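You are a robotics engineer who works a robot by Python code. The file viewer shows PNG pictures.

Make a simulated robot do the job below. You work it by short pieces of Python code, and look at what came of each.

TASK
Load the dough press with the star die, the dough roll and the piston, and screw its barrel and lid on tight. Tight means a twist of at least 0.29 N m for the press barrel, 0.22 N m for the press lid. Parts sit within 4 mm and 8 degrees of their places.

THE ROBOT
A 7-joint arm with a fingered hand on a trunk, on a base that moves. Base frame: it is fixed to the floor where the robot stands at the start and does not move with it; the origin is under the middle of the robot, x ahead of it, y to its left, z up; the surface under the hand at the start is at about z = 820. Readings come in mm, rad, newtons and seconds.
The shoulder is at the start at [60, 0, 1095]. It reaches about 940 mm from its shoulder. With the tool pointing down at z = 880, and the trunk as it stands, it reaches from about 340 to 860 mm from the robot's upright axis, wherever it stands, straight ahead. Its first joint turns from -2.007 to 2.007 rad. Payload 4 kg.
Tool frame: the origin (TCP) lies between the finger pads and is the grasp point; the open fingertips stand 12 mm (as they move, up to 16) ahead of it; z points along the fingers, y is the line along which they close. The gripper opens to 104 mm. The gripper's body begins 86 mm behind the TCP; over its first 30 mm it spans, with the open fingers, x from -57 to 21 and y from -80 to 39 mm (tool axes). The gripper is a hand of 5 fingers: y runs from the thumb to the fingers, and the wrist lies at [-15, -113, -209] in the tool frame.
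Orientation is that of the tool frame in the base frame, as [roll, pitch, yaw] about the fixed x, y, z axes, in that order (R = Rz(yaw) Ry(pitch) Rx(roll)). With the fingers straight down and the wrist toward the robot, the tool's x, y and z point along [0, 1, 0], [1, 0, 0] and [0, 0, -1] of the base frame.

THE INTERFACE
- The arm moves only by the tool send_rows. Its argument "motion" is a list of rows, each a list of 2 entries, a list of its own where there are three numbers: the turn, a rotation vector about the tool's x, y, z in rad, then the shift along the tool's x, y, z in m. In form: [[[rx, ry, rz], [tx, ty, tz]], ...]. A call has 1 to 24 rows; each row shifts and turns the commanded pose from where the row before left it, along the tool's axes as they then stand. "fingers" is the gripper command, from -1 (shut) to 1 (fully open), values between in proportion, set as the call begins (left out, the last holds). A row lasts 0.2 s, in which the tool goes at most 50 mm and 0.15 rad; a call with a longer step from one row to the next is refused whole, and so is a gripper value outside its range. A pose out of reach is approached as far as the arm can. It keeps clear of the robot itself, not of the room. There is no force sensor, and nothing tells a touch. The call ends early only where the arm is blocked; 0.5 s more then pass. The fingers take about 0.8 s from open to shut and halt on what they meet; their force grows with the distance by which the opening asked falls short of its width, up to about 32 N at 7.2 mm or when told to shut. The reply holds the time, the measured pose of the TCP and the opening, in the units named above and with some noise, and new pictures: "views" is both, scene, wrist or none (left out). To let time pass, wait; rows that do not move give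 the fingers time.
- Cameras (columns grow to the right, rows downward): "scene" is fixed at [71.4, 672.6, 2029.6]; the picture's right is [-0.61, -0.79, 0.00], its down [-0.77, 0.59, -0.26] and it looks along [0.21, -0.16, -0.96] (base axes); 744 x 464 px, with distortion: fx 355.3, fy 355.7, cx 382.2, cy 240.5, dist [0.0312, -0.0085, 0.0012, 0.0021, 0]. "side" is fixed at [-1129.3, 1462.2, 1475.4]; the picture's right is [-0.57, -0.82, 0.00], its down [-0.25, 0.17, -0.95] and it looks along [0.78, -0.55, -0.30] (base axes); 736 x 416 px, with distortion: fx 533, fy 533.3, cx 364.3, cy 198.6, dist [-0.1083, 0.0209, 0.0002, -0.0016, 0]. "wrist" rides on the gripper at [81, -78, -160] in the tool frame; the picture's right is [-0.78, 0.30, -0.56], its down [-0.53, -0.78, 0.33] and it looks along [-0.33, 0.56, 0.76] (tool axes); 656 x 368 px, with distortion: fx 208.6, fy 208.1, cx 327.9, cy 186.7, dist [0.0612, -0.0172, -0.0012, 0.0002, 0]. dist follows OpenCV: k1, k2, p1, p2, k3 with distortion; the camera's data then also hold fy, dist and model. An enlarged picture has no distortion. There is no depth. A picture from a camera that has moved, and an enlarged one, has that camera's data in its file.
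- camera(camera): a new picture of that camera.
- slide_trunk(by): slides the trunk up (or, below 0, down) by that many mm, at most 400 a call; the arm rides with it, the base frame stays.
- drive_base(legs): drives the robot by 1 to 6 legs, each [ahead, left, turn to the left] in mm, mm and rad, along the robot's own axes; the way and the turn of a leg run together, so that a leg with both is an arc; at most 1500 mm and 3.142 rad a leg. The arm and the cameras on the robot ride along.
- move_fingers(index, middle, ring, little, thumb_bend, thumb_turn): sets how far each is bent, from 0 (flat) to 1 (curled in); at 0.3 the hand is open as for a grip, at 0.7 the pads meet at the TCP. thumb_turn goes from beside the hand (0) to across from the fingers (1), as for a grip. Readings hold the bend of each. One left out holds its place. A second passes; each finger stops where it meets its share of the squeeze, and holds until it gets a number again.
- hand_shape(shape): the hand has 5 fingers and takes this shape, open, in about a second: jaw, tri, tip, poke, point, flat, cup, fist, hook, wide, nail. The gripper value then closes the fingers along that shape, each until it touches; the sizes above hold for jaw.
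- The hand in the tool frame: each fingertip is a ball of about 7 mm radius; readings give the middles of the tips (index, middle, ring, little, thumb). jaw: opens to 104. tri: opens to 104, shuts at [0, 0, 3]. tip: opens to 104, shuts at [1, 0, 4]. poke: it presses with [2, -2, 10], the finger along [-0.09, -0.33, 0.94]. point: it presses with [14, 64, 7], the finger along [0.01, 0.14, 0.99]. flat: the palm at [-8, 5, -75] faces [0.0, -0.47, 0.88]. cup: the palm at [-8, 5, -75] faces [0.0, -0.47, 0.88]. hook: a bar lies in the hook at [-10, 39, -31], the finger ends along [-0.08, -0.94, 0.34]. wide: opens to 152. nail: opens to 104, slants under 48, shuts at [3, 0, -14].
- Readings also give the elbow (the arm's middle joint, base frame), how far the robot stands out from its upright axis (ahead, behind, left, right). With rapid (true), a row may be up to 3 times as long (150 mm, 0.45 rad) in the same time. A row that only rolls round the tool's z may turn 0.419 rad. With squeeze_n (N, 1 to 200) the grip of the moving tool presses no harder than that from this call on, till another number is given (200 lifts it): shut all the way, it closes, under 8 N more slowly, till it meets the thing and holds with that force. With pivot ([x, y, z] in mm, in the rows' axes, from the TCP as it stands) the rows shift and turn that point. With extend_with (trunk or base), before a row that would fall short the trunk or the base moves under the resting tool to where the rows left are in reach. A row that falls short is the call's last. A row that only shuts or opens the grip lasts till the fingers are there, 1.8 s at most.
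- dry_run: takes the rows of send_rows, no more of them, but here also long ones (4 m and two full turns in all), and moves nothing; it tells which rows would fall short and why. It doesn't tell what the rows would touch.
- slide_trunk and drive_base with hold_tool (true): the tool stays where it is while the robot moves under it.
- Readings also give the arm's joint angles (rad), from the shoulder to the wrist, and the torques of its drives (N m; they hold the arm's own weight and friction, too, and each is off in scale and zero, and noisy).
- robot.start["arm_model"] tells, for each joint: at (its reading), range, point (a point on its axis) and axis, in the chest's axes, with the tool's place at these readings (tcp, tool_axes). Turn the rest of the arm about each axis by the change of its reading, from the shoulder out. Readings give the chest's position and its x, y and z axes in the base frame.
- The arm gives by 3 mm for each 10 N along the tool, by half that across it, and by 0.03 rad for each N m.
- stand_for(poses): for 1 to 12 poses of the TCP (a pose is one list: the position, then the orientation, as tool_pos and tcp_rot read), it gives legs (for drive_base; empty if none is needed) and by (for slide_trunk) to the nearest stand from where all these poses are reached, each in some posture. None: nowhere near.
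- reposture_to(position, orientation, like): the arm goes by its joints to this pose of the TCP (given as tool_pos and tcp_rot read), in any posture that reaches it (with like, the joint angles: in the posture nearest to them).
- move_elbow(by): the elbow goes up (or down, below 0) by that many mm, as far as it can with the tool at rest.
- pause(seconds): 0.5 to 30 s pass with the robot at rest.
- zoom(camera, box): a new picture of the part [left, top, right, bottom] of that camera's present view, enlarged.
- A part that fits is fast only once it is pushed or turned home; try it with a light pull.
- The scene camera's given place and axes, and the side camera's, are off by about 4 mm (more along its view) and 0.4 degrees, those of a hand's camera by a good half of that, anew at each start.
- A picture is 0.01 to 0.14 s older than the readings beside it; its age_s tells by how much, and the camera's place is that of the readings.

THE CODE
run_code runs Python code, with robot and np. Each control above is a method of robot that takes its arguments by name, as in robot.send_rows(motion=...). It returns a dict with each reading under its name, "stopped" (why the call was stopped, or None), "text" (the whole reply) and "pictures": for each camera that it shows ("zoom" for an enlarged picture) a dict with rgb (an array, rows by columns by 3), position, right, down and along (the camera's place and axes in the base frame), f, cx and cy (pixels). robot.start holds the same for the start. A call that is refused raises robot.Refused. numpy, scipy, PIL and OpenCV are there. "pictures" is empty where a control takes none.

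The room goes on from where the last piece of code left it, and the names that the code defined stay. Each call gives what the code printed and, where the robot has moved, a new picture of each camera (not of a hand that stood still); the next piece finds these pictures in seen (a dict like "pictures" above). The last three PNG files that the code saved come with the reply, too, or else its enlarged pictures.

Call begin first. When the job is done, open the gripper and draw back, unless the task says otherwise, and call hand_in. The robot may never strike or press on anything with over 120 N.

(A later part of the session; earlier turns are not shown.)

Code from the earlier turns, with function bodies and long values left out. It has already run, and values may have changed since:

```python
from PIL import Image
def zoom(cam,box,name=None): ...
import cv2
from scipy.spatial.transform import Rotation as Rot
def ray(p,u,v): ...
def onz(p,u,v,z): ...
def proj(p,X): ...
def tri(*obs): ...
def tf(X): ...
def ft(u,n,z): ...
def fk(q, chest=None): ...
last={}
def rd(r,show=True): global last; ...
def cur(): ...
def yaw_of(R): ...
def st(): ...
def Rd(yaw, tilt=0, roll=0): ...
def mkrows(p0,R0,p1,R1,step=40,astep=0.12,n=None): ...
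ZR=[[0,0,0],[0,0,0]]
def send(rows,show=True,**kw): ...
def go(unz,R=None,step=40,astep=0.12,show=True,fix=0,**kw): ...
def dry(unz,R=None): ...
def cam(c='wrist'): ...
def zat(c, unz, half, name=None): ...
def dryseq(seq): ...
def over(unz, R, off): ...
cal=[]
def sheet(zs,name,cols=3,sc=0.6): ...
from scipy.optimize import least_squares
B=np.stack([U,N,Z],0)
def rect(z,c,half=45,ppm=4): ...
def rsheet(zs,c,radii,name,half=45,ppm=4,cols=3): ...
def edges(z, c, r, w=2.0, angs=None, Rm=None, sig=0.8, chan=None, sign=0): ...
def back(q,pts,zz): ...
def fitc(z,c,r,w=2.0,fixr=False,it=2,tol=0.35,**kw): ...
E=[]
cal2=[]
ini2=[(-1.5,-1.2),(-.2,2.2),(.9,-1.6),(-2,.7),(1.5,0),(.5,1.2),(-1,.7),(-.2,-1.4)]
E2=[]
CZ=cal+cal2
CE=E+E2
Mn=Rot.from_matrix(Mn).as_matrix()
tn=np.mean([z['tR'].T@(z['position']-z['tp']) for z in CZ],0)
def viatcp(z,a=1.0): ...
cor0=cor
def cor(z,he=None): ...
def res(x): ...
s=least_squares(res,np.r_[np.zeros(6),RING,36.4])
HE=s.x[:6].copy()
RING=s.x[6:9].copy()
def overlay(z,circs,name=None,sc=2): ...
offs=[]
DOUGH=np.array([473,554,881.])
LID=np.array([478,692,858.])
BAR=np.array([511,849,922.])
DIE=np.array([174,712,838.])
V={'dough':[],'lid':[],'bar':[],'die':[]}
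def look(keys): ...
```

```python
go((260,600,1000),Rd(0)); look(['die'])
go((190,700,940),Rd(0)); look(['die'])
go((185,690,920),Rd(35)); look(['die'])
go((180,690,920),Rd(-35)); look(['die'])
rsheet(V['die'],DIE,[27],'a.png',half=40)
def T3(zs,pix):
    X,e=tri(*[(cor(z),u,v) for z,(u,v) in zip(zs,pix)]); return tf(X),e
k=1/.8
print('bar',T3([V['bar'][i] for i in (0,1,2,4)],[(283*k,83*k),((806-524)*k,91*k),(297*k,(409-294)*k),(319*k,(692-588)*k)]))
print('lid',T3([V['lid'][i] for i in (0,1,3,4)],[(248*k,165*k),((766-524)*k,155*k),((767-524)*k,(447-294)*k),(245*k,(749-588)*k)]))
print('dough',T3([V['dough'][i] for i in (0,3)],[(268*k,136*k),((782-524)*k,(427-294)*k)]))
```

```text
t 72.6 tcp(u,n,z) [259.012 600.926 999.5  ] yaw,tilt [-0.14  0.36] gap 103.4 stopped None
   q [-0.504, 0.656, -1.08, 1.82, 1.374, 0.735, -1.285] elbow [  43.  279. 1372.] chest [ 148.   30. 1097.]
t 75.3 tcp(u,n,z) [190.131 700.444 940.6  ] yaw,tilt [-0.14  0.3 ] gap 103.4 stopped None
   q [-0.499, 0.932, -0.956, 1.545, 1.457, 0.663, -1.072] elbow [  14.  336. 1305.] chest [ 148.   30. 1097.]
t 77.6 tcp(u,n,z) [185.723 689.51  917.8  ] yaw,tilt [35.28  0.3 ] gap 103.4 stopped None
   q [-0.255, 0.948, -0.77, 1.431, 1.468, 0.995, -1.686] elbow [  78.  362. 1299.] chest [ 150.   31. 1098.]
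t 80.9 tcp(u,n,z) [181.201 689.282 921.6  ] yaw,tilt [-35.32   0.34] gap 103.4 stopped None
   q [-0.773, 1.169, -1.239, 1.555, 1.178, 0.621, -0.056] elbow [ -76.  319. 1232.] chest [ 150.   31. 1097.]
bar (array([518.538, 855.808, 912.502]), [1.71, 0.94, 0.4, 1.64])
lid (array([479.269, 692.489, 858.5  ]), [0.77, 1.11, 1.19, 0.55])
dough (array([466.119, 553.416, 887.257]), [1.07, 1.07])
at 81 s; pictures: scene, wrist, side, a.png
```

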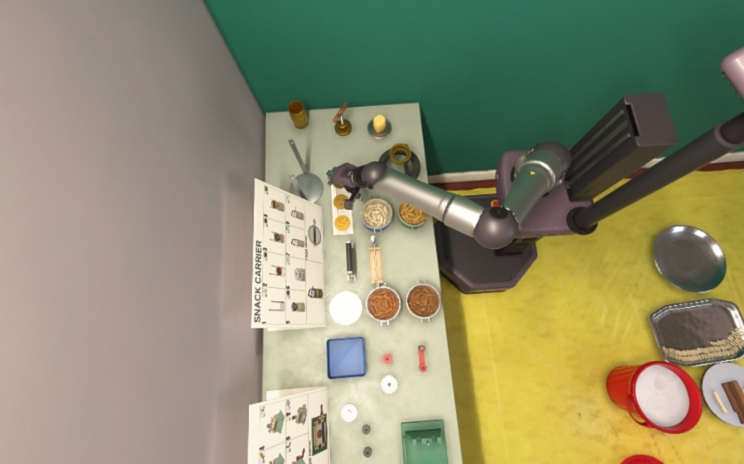

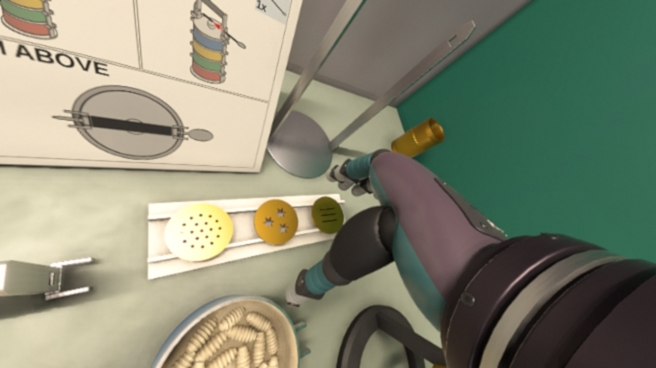

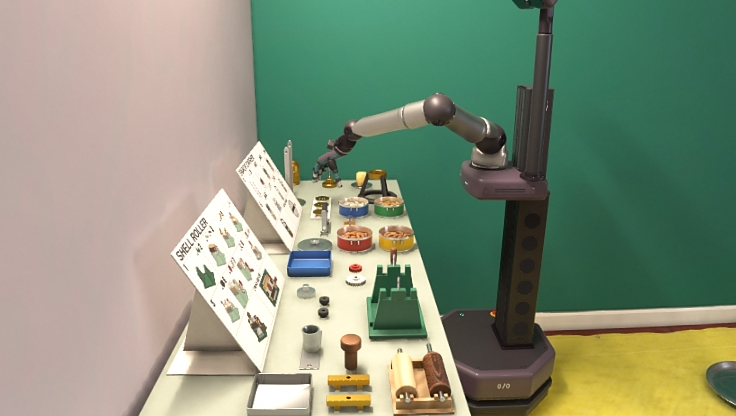

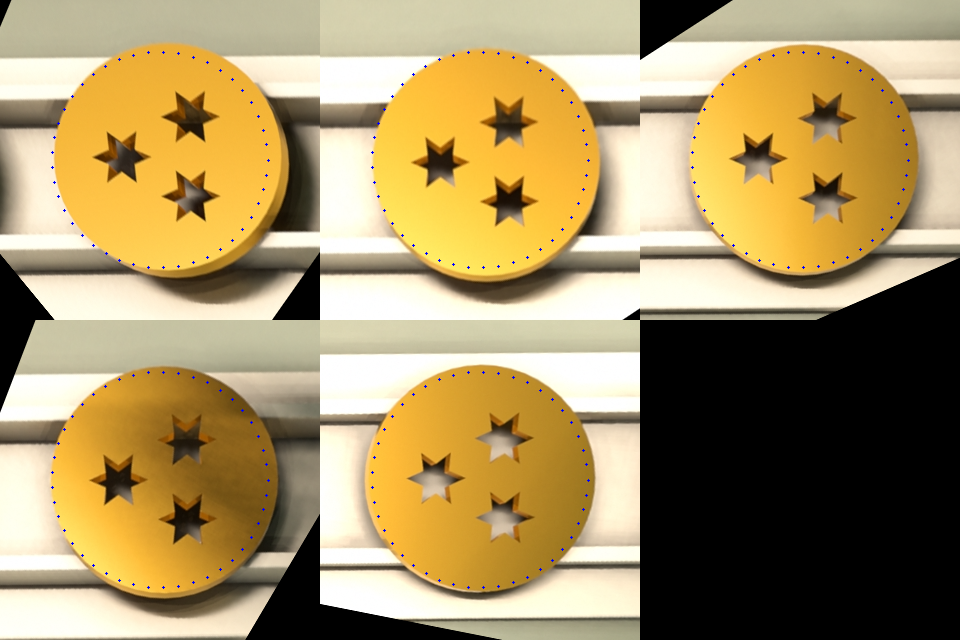

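```python
def multi(zs,c,r,inis=None,w=1.5,fixr=None,**kw):
    Es=[]
    for i,z in enumerate(zs):
        ci=np.array(c,float)+(0 if inis is None else np.r_[inis[i],0])
        cc,rr,pts,sd=fitc(z,ci,r,w,**kw); Es.append(pts); print('  ',cc,round(rr,2),len(pts),round(sd,3))
    def res(x):
        return np.concatenate([(np.linalg.norm(back(cor(z),p,x[2])[:,:2]-x[:2],axis=1)-(x[3] if fixr is None else fixr))/np.sqrt(len(p)/2) for z,p in zip(zs,Es)])
    s=least_squares(res,np.r_[c,r]); print('=>',s.x,'rms',np.sqrt(2*s.cost/len(zs)/2)); return s.x
x=multi(V['die'],DIE,28.4,[(2,.6),(1.6,-.6),(1.2,.2),(1.2,0),(0,.2)],w=.8); DIE=x[:3]; RDIE=x[3]
overlay(V['die'][0],[(DIE,RDIE),(DIE-[0,0,3],RDIE)],'a.png')
BAR=np.array([518.5,855.8,912.5])
rsheet([V['bar'][i] for i in (0,1,2,4)],BAR,[26,29],'b.png',half=45,cols=2)
```

```text
[175.971 712.739 838.   ] 28.37 113 0.053
   [175.572 711.389 838.   ] 28.37 115 0.071
   [175.044 712.176 838.   ] 28.62 96 0.116
   [175.108 712.007 838.   ] 28.37 106 0.075
   [174.142 712.24  838.   ] 28.57 102 0.183
=> [175.188 712.617 836.941  28.545] rms 0.42688234939953124
at 81 s; pictures: a.png, b.png
```

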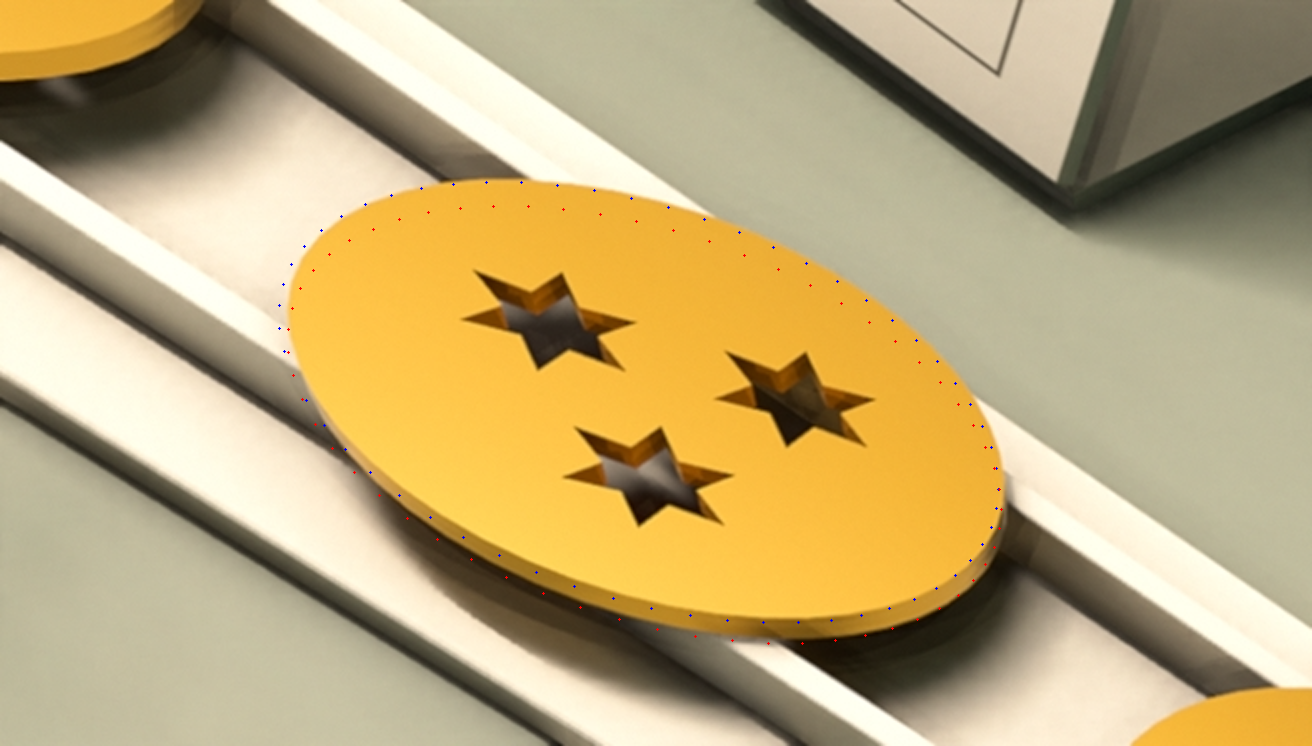

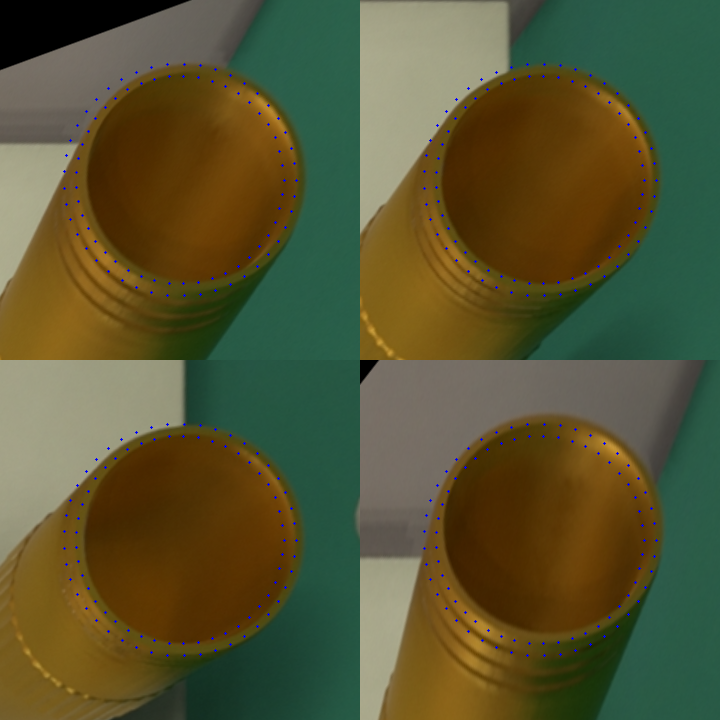

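```python
go((178,700,930),Rd(0))
r=rd(robot.hand_shape(shape='tri'),False); print(r['finger_gap'],r['fingertips'],r['bend'])
for f in (0.5,0.3,0.1,-0.2,-0.6,0.3):
    r=send([ZR],show=False,fingers=f); print(f,r['finger_gap'],r['fingertips'],r['bend'])
z=zat('side',(178,700,950),60,'a.png'); z=zat('wrist',(178,700,930),70,'b.png')
```

```text
t 84.1 tcp(u,n,z) [176.984 700.397 927.7  ] yaw,tilt [-0.03  0.43] gap 103.4 stopped None
   q [-0.489, 0.922, -0.89, 1.55, 1.438, 0.613, -1.065] elbow [  18.  335. 1308.] chest [ 149.   30. 1097.]
101.8 [[7.6, 58.2, 2.9], [-8.4, 59.1, 4.1], [-25.2, -6.8, -52.0], [-36.0, -9.7, -54.3], [-0.8, -58.9, 1.4]] [0.31, 0.3, 0.93, 0.92, 0.3, 0.97]
0.5 76.5 [[9.0, 45.9, 3.4], [-9.3, 45.3, 3.3], [-24.5, -6.3, -56.7], [-36.0, -8.1, -62.1], [0.1, -46.6, 3.7]] [0.4, 0.41, 0.95, 0.96, 0.41, 0.99]
0.3 64.4 [[8.9, 40.4, 3.9], [-9.3, 39.8, 3.7], [-24.5, -6.3, -56.7], [-36.8, -8.0, -61.8], [0.7, -41.1, 3.1]] [0.44, 0.44, 0.95, 0.96, 0.46, 1.0]
0.1 55.5 [[7.9, 35.7, 3.7], [-9.6, 35.2, 3.3], [-24.5, -6.3, -56.7], [-36.8, -8.0, -61.8], [-0.1, -35.5, 3.0]] [0.48, 0.49, 0.95, 0.96, 0.49, 1.0]
-0.2 38.3 [[8.3, 25.2, 3.6], [-8.6, 24.8, 2.5], [-24.5, -6.3, -56.7], [-36.3, -8.1, -61.9], [0.7, -23.1, 1.6]] [0.56, 0.57, 0.95, 0.97, 0.57, 1.0]
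-0.6 17.3 [[9.3, 16.6, 4.0], [-9.4, 16.9, 3.9], [-24.9, -8.1, -55.4], [-36.9, -7.5, -61.8], [-0.2, -17.9, 3.1]] [0.62, 0.62, 0.95, 0.96, 0.64, 1.0]
0.3 69.8 [[9.5, 41.6, 4.0], [-9.4, 40.2, 4.4], [-24.9, -8.1, -55.4], [-35.4, -8.3, -61.1], [0.4, -42.7, 3.2]] [0.44, 0.44, 0.95, 0.96, 0.43, 0.99]
at 92 s; pictures: scene, wrist, side, a.png, b.png
```

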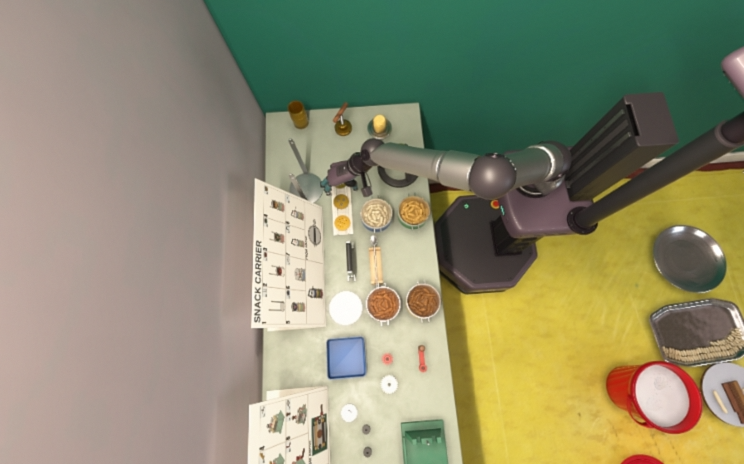

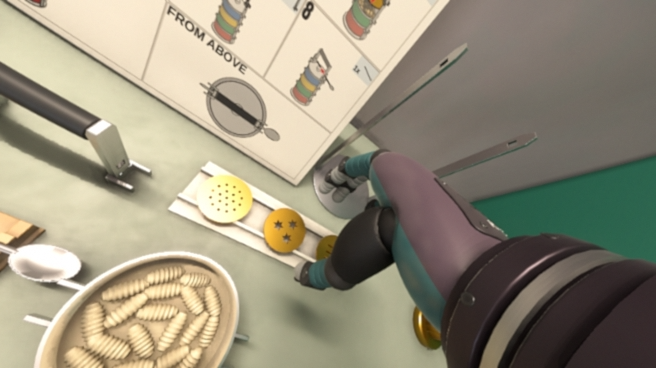

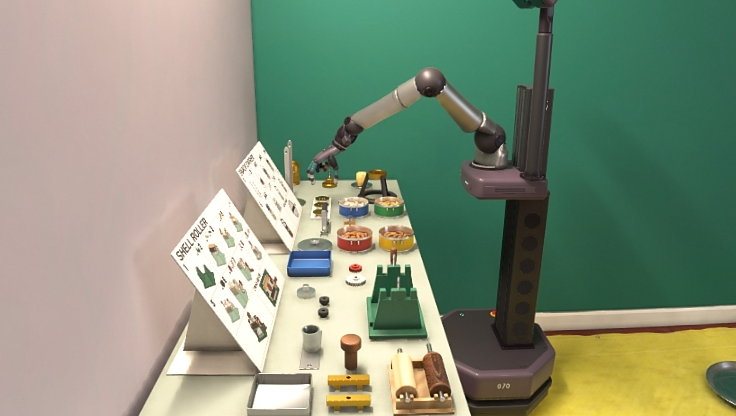

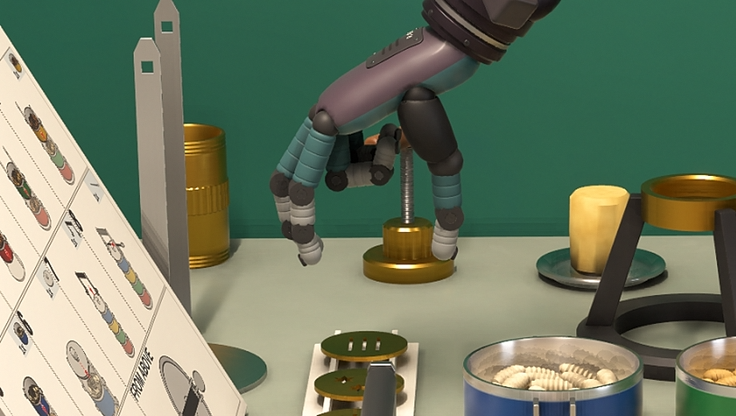

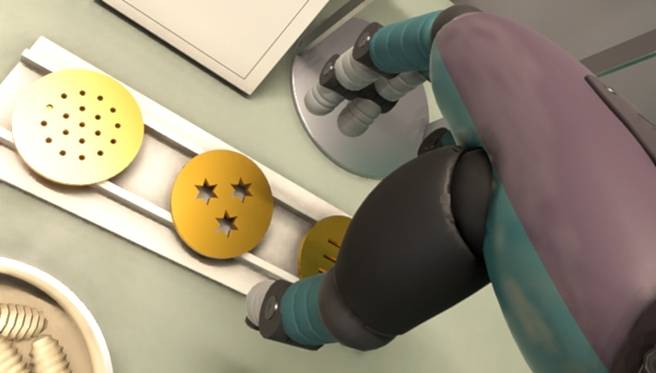

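```python
def tips_tf():
    p,R=cur(); return np.array([tf(p+R@np.array(t)) for t in last['fingertips']])
def ov_tips(z,name=None,sc=2,im=None):
    q=cor(z); im=cv2.resize(z['rgb'],None,fx=sc,fy=sc,interpolation=cv2.INTER_CUBIC) if im is None else im
    for t in tips_tf():
        X=t@B; u,v=proj(q,X)[0]; rr=7*q['f']/((X-q['position'])@q['along'])
        cv2.circle(im,(int((u+.5)*sc),int((v+.5)*sc)),int(rr*sc),(255,0,0),1)
    if name: Image.fromarray(im).save(name)
    return im
ov_tips(z,'a.png')
zs=zat('scene',(140,620,850),80); overlay(zs,[(DIE,28.5),(RING,37),((118,585,868),58)],'b.png',sc=1.5)
zd=zat('side',(175,680,880),60); im=overlay(zd,[(DIE,28.5),(RING,37)],sc=2); ov_tips(zd,'c.png',im=im)
```

```text
at 92 s; pictures: a.png, b.png, c.png
```

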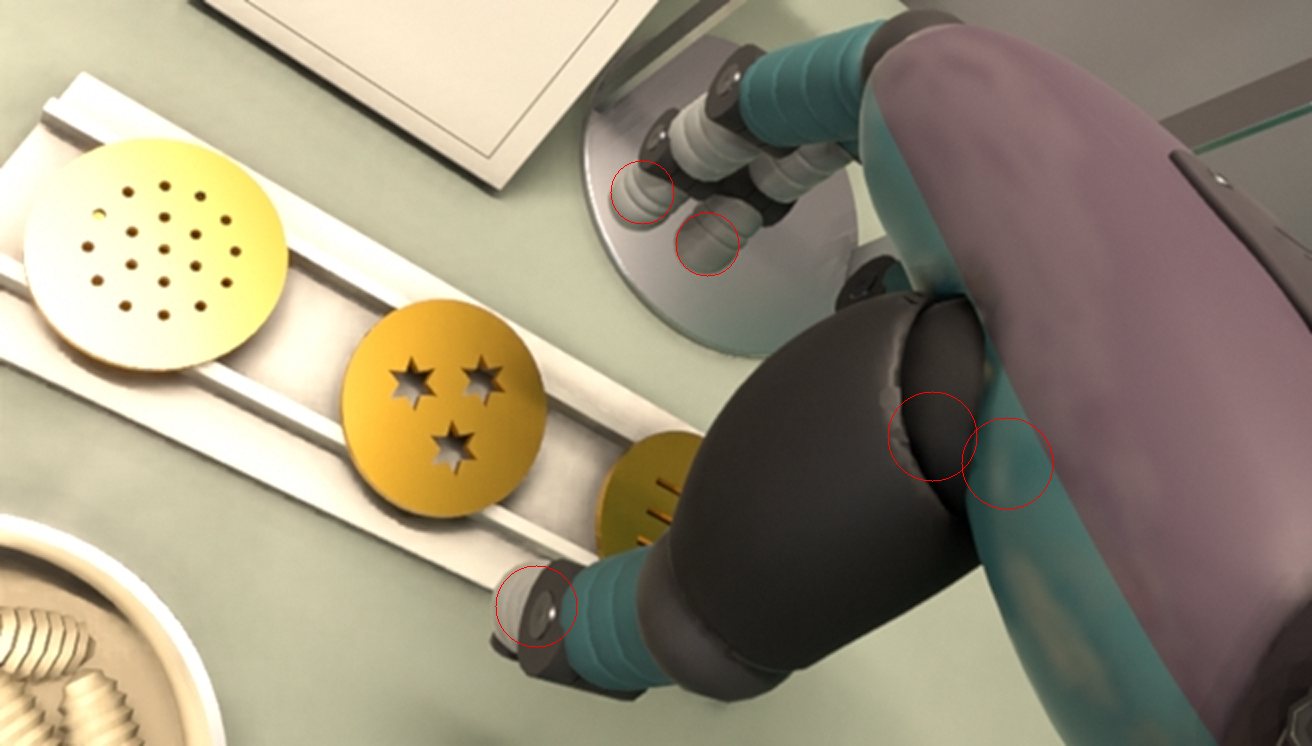

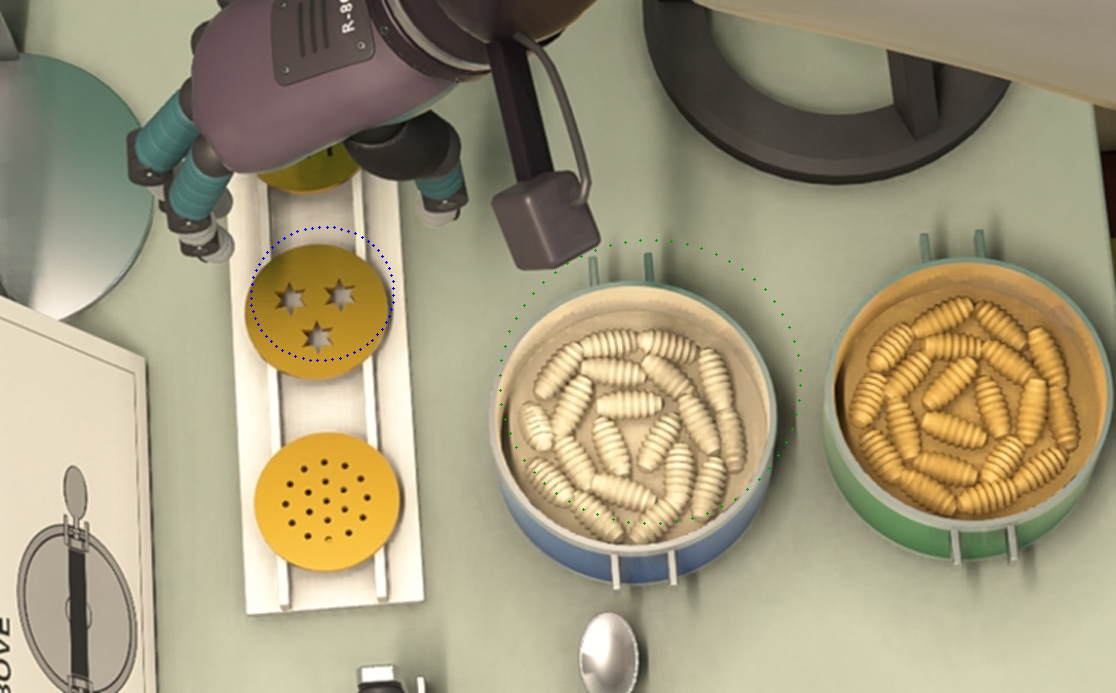

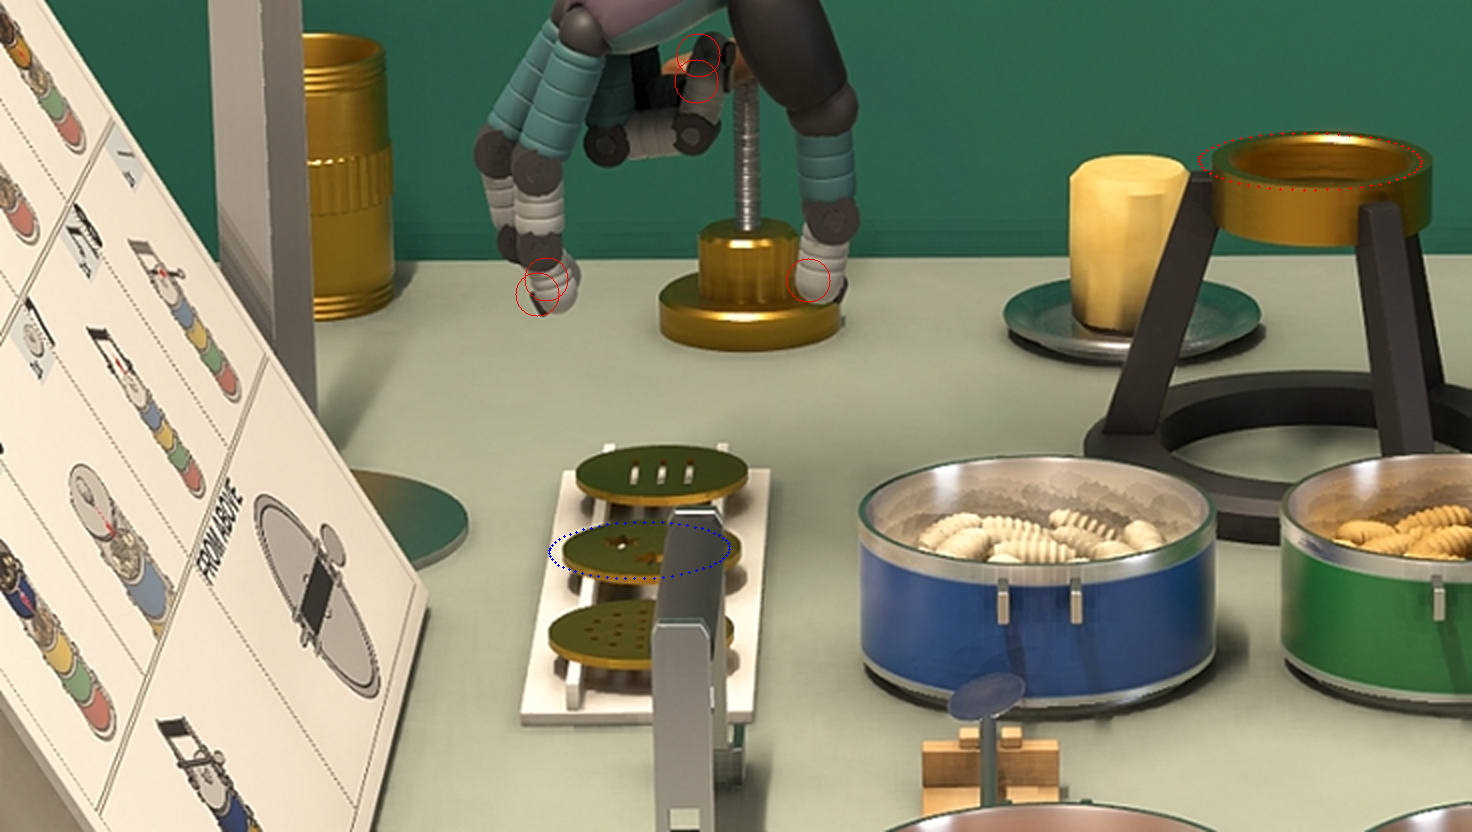

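```python
def best():
    P=cam(); p,R=cur(); return tf(0.6*p+0.4*(P['position']-R@tn))
def nudge(d,R=None,step=10,show=True,**kw):
    # relative move in table frame
    p0,R0=cur(); return send(mkrows(p0,R0,p0+ft(*d),R0 if R is None else R,step),show,**kw)
send([ZR],fingers=0.47,show=False)
go((175.2,712,862),Rd(0),step=20); rd(robot.pause(seconds=.5),False)
z=zat('wrist',DIE,50); c,r_,pts,sd=fitc(z,DIE,28.5,1.5); b=best(); print('die',c,r_,sd,'tcp',b)
nudge(np.array([c[0],c[1]-.6,848])-b,Rd(0)); rd(robot.pause(seconds=.5),False)
z=zat('wrist',DIE,50); c,r_,pts,sd=fitc(z,DIE,28.5,1.5); b=best(); print('die',c,r_,sd,'tcp',b)
nudge(np.array([c[0],c[1]-.6,839.8])-b,Rd(0),step=4); rd(robot.pause(seconds=.5),False)
z=zat('wrist',DIE,50); c,r_,pts,sd=fitc(z,DIE,28.5,1.5); b=best(); print('die',c,r_,sd,'tcp',b); print(tips_tf())
ov_tips(z,'a.png',im=overlay(z,[(c,r_)])); zd=zat('side',DIE,30,'b.png')
```

```text
t 94.2 tcp(u,n,z) [176.209 712.105 862.6  ] yaw,tilt [0.03 0.43] gap 79.0 stopped None
   q [-0.428, 1.038, -0.782, 1.515, 1.613, 0.524, -1.215] elbow [  25.  365. 1273.] chest [ 149.   30. 1096.]
die [175.808 712.11  836.941] 29.045448817381 0.16100373321048334 tcp [175.951 711.494 862.301]
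t 95.6 tcp(u,n,z) [175.648 710.777 847.   ] yaw,tilt [0.03 0.31] gap 79.0 stopped None
   q [-0.421, 1.07, -0.775, 1.511, 1.672, 0.527, -1.258] elbow [  25.  370. 1263.] chest [ 149.   30. 1096.]
die [175.384 711.919 836.941] 28.608885061078496 0.13462909077928847 tcp [175.026 711.071 846.546]
t 96.9 tcp(u,n,z) [175.845 711.386 841.3  ] yaw,tilt [0.03 0.39] gap 79.0 stopped None
   q [-0.414, 1.084, -0.77, 1.499, 1.663, 0.529, -1.248] elbow [  25.  373. 1261.] chest [ 149.   30. 1096.]
die [175.372 712.261 836.941] 29.161511588041098 0.16747247305565716 tcp [176.036 711.698 841.352]
[[166.057 756.134 836.525]
 [184.657 757.847 836.976]
 [200.805 703.748 896.602]
 [211.317 703.591 902.282]
 [175.509 666.15  838.399]]
at 97 s; pictures: scene, wrist, side, a.png, b.png
```

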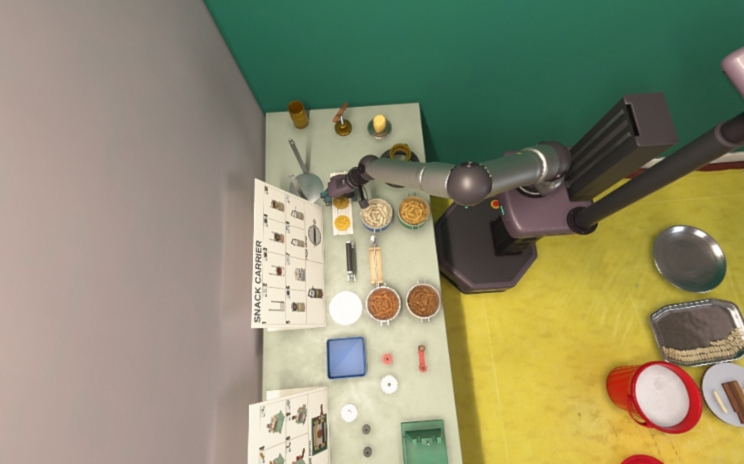

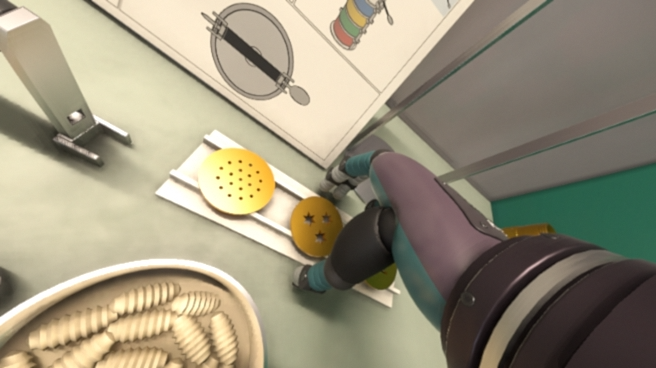

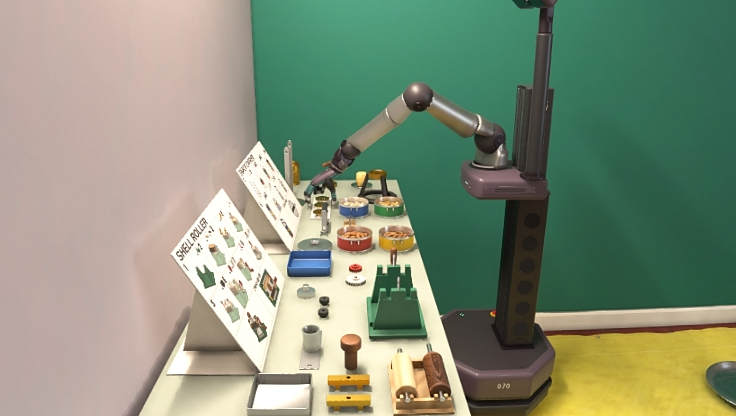

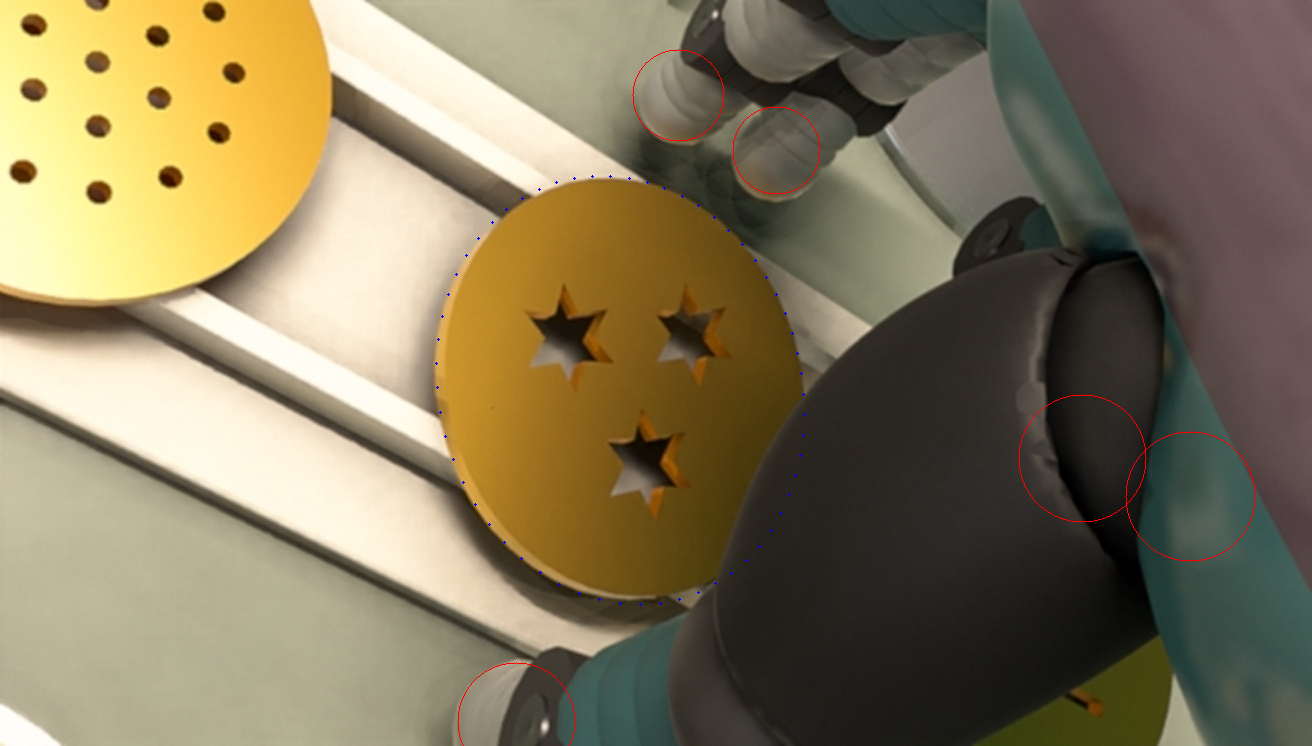

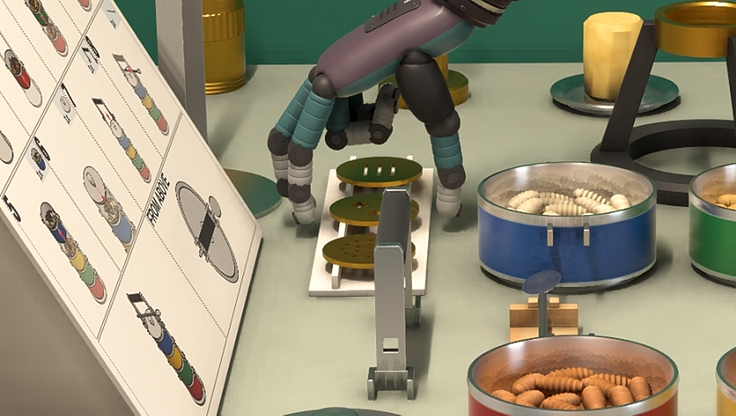

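```python
nudge((0,0,-0.8),show=False); print(best())
r=send([ZR],fingers=-1,squeeze_n=8); r=send([ZR]*3); print(r['fingertips'],r['bend']); print(tips_tf())
z=zat('wrist',DIE,50,'a.png'); zd=zat('side',DIE,30,'b.png')
```

```text
[176.002 711.676 841.292]
t 99.6 tcp(u,n,z) [175.398 710.611 839.6  ] yaw,tilt [0.03 0.39] gap 53.7 stopped None
   q [-0.414, 1.084, -0.768, 1.499, 1.665, 0.527, -1.25] elbow [  25.  373. 1261.] chest [ 149.   30. 1096.]
t 100.3 tcp(u,n,z) [175.426 710.75  839.6  ] yaw,tilt [0.03 0.39] gap 50.2 stopped None
   q [-0.414, 1.084, -0.768, 1.499, 1.665, 0.527, -1.25] elbow [  25.  373. 1261.] chest [ 149.   30. 1096.]
[[9.8, 29.0, 4.6], [-8.6, 28.7, 2.6], [-25.2, -7.1, -61.4], [-35.5, -8.0, -67.6], [0.4, -37.4, 3.4]] [0.53, 0.54, 1.0, 1.0, 0.49, 1.0]
[[165.601 739.714 834.829]
 [184.005 739.437 836.794]
 [200.752 704.068 900.995]
 [211.065 703.215 907.18 ]
 [175.04  673.328 836.447]]
at 100 s; pictures: scene, wrist, side, a.png, b.png
```

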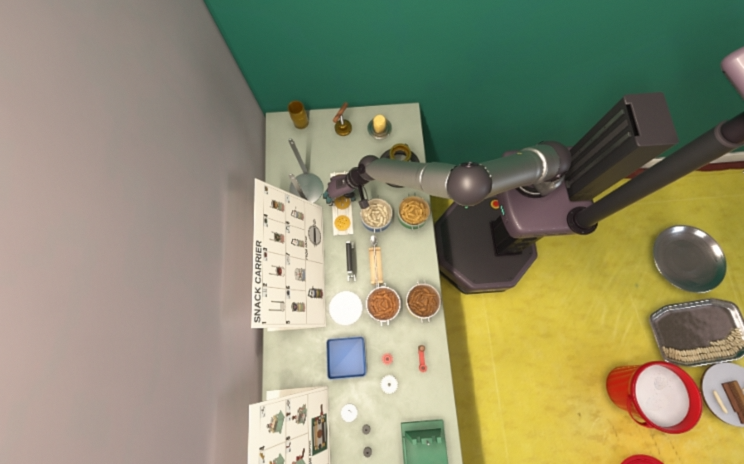

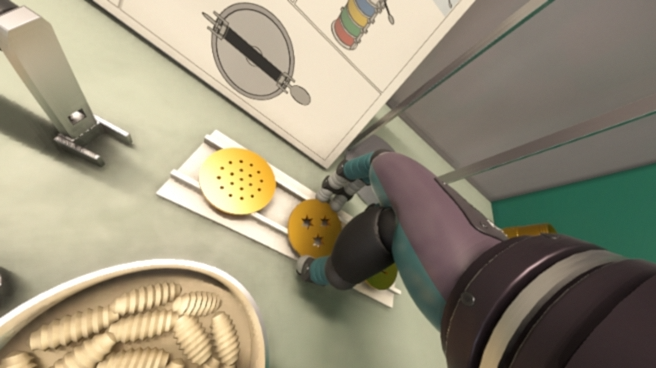

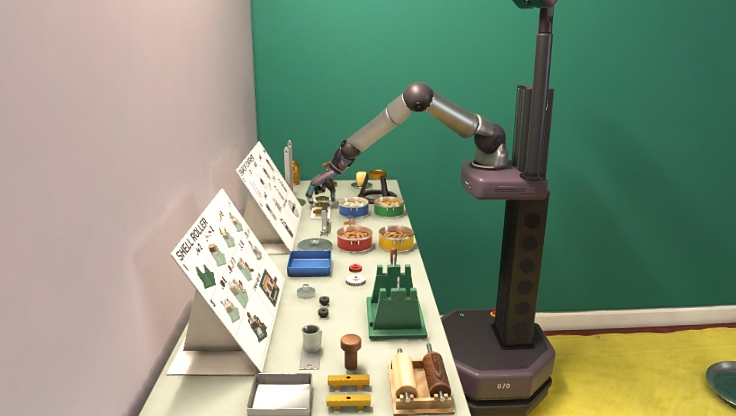

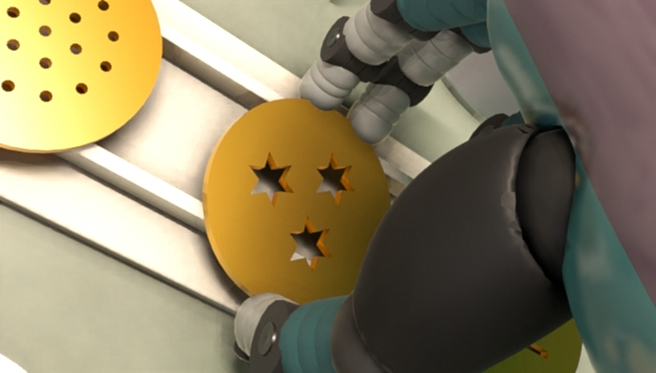

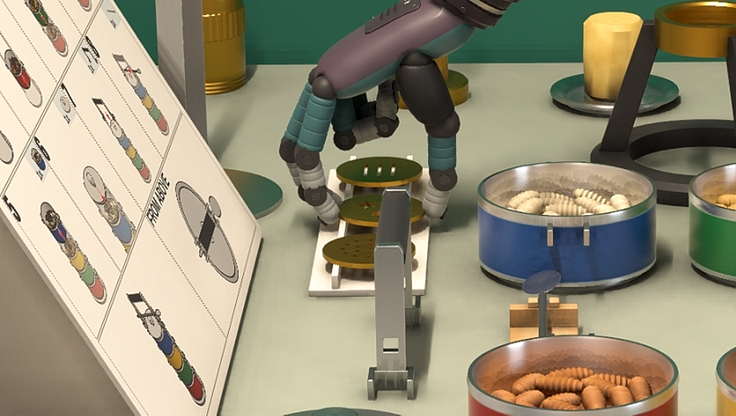

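```python
nudge((0,0,15),step=4); r=nudge((0,-10,35),step=10); rd(robot.pause(seconds=1),True); print(last['fingertips'])
b=best(); z=zat('wrist',b,50,'a.png'); zd=zat('side',b,30,'b.png'); zs=zat('scene',b,30,'c.png')
```

```text
t 101.7 tcp(u,n,z) [175.229 710.141 855.3  ] yaw,tilt [0.03 0.39] gap 37.2 stopped None
   q [-0.424, 1.058, -0.784, 1.504, 1.62, 0.538, -1.211] elbow [  25.  369. 1266.] chest [ 149.   30. 1096.]
t 103.1 tcp(u,n,z) [175.519 701.347 889.5  ] yaw,tilt [0.03 0.39] gap 37.2 stopped None
   q [-0.456, 0.977, -0.824, 1.55, 1.531, 0.56, -1.15] elbow [  24.  350. 1291.] chest [ 149.   30. 1096.]
t 104.1 tcp(u,n,z) [175.492 701.569 889.8  ] yaw,tilt [0.03 0.39] gap 37.2 stopped None
   q [-0.456, 0.977, -0.824, 1.55, 1.531, 0.562, -1.15] elbow [  24.  350. 1291.] chest [ 149.   30. 1096.]
[[8.6, 24.5, 3.2], [-8.5, 23.6, 3.9], [-24.8, -4.2, -66.0], [-36.6, -6.2, -71.0], [1.3, -32.8, 2.8]]
at 104 s; pictures: scene, wrist, side, a.png, b.png, c.png
```

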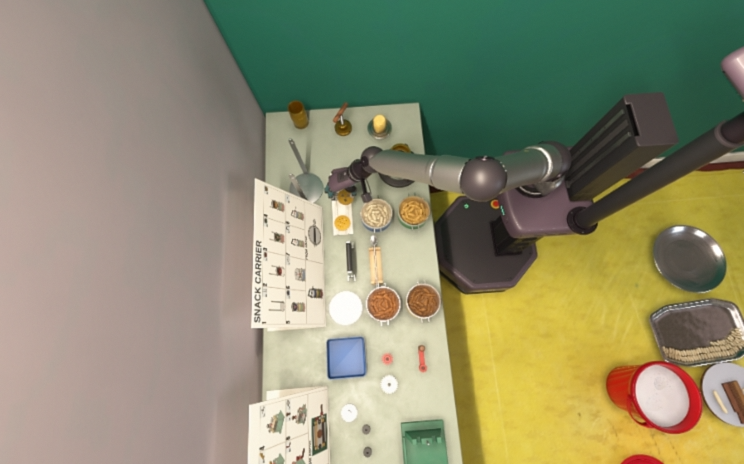

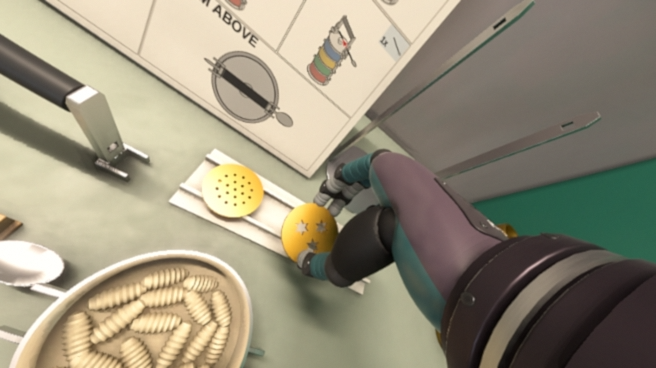

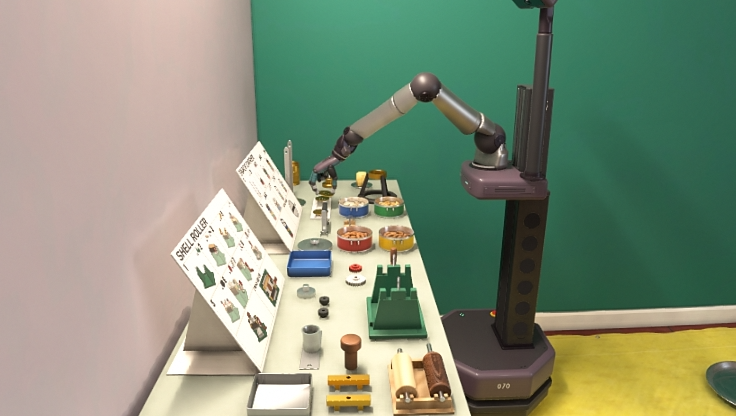

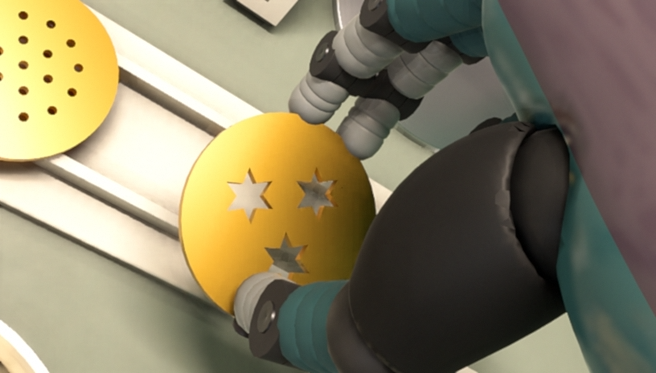

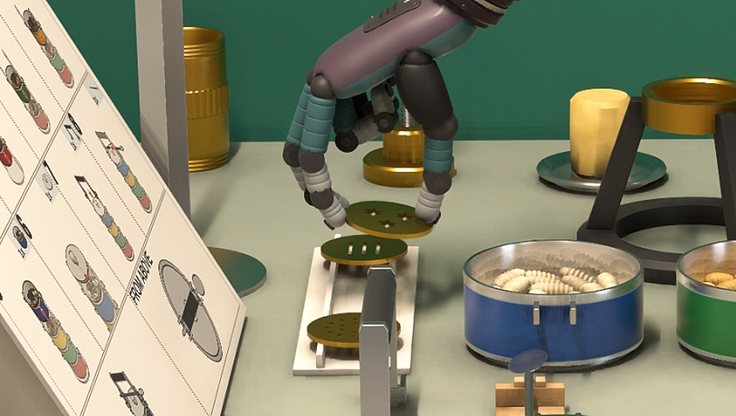

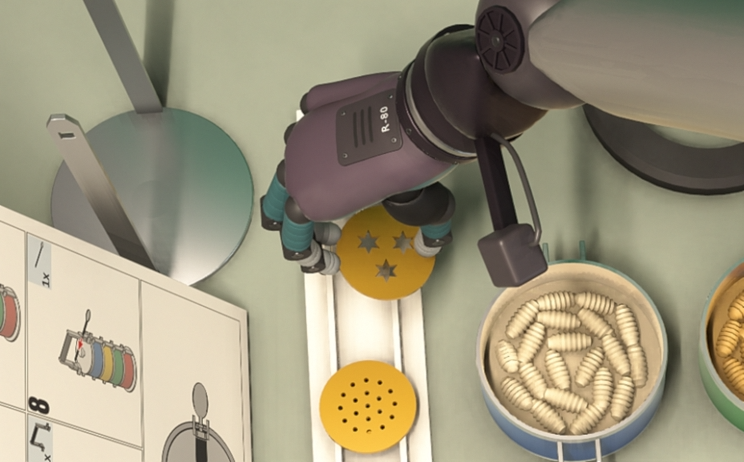

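```python
zd=zat('side',b,20); im=cv2.resize(zd['rgb'][150:290,280:480],None,fx=6,fy=6,interpolation=cv2.INTER_CUBIC); Image.fromarray(im).save('a.png')
z=zat('wrist',b+[0,-12,-4],32,'b.png')
```

```text
at 104 s; pictures: a.png, b.png
```

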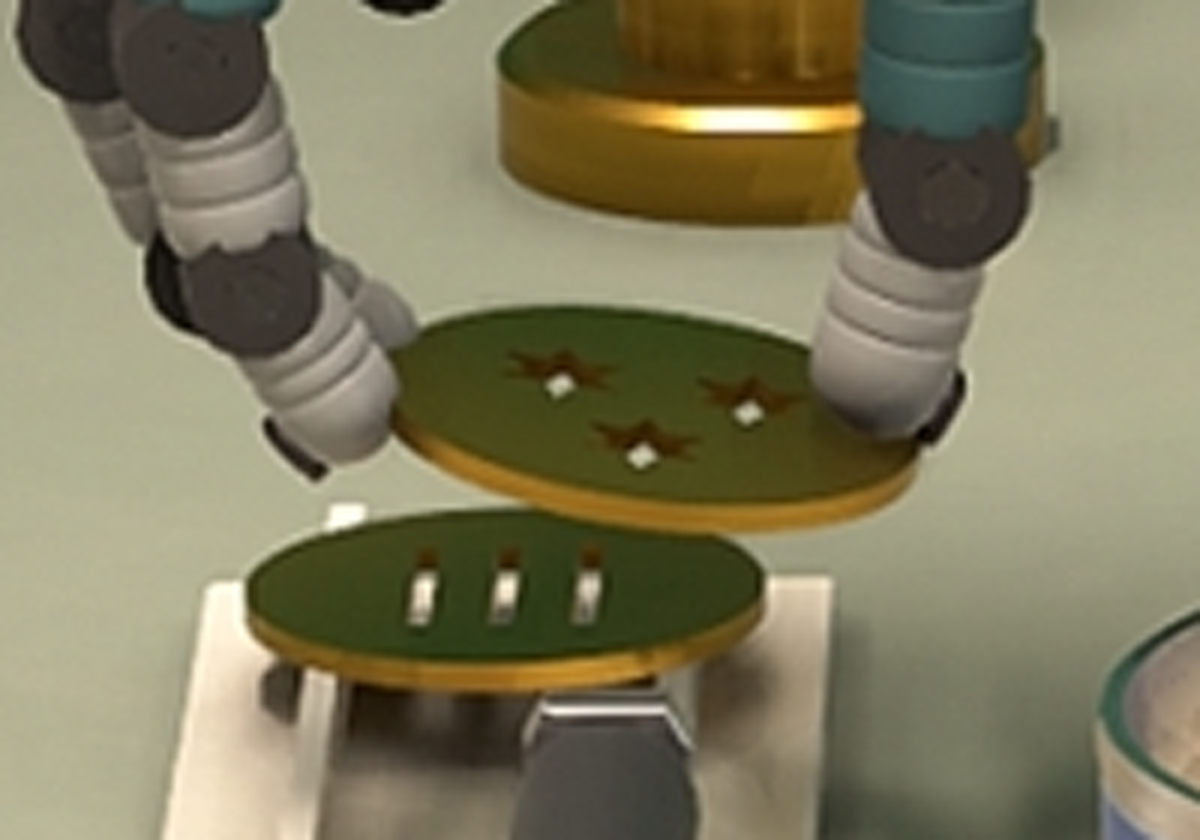

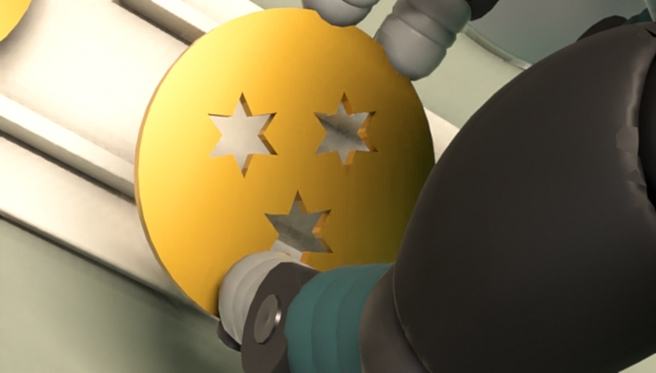

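```python
nudge((0,21,-20),step=6); nudge((0,0,-16),step=4); rd(robot.pause(seconds=1),False)
def boxzoom(box,c='wrist'):
    r=robot.zoom(camera=c,box=box); z=r['pictures']['zoom']; z['cam']=c; z['tp'],z['tR']=cur(); return z
bx=[250,190,370,275]
za=boxzoom(bx); rd(robot.pause(seconds=10),True); zb=boxzoom(bx)
d=np.abs(za['rgb'].astype(int)-zb['rgb'].astype(int)); print(d.mean(),d.max())
sheet([za,zb,np.clip(d*4,0,255).astype(np.uint8),z],'a.png',2,1)
zd=zat('side',best(),20); im=cv2.resize(zd['rgb'][150:290,280:480],None,fx=6,fy=6,interpolation=cv2.INTER_CUBIC); Image.fromarray(im).save('b.png')
```

```text
t 105.5 tcp(u,n,z) [175.651 722.758 870.5  ] yaw,tilt [0.03 0.39] gap 37.9 stopped None
   q [-0.426, 1.056, -0.815, 1.459, 1.546, 0.567, -1.121] elbow [  24.  368. 1267.] chest [ 149.   30. 1096.]
t 106.8 tcp(u,n,z) [177.537 722.804 853.7  ] yaw,tilt [0.03 0.39] gap 37.9 stopped None
   q [-0.41, 1.077, -0.785, 1.459, 1.587, 0.543, -1.164] elbow [  29.  371. 1262.] chest [ 149.   30. 1096.]
t 117.8 tcp(u,n,z) [174.839 721.264 853.2  ] yaw,tilt [0.03 0.39] gap 37.5 stopped None
   q [-0.412, 1.077, -0.784, 1.459, 1.587, 0.543, -1.164] elbow [  29.  371. 1262.] chest [ 149.   30. 1096.]
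16.370020870114868 126
at 118 s; pictures: scene, wrist, side, a.png, b.png
```

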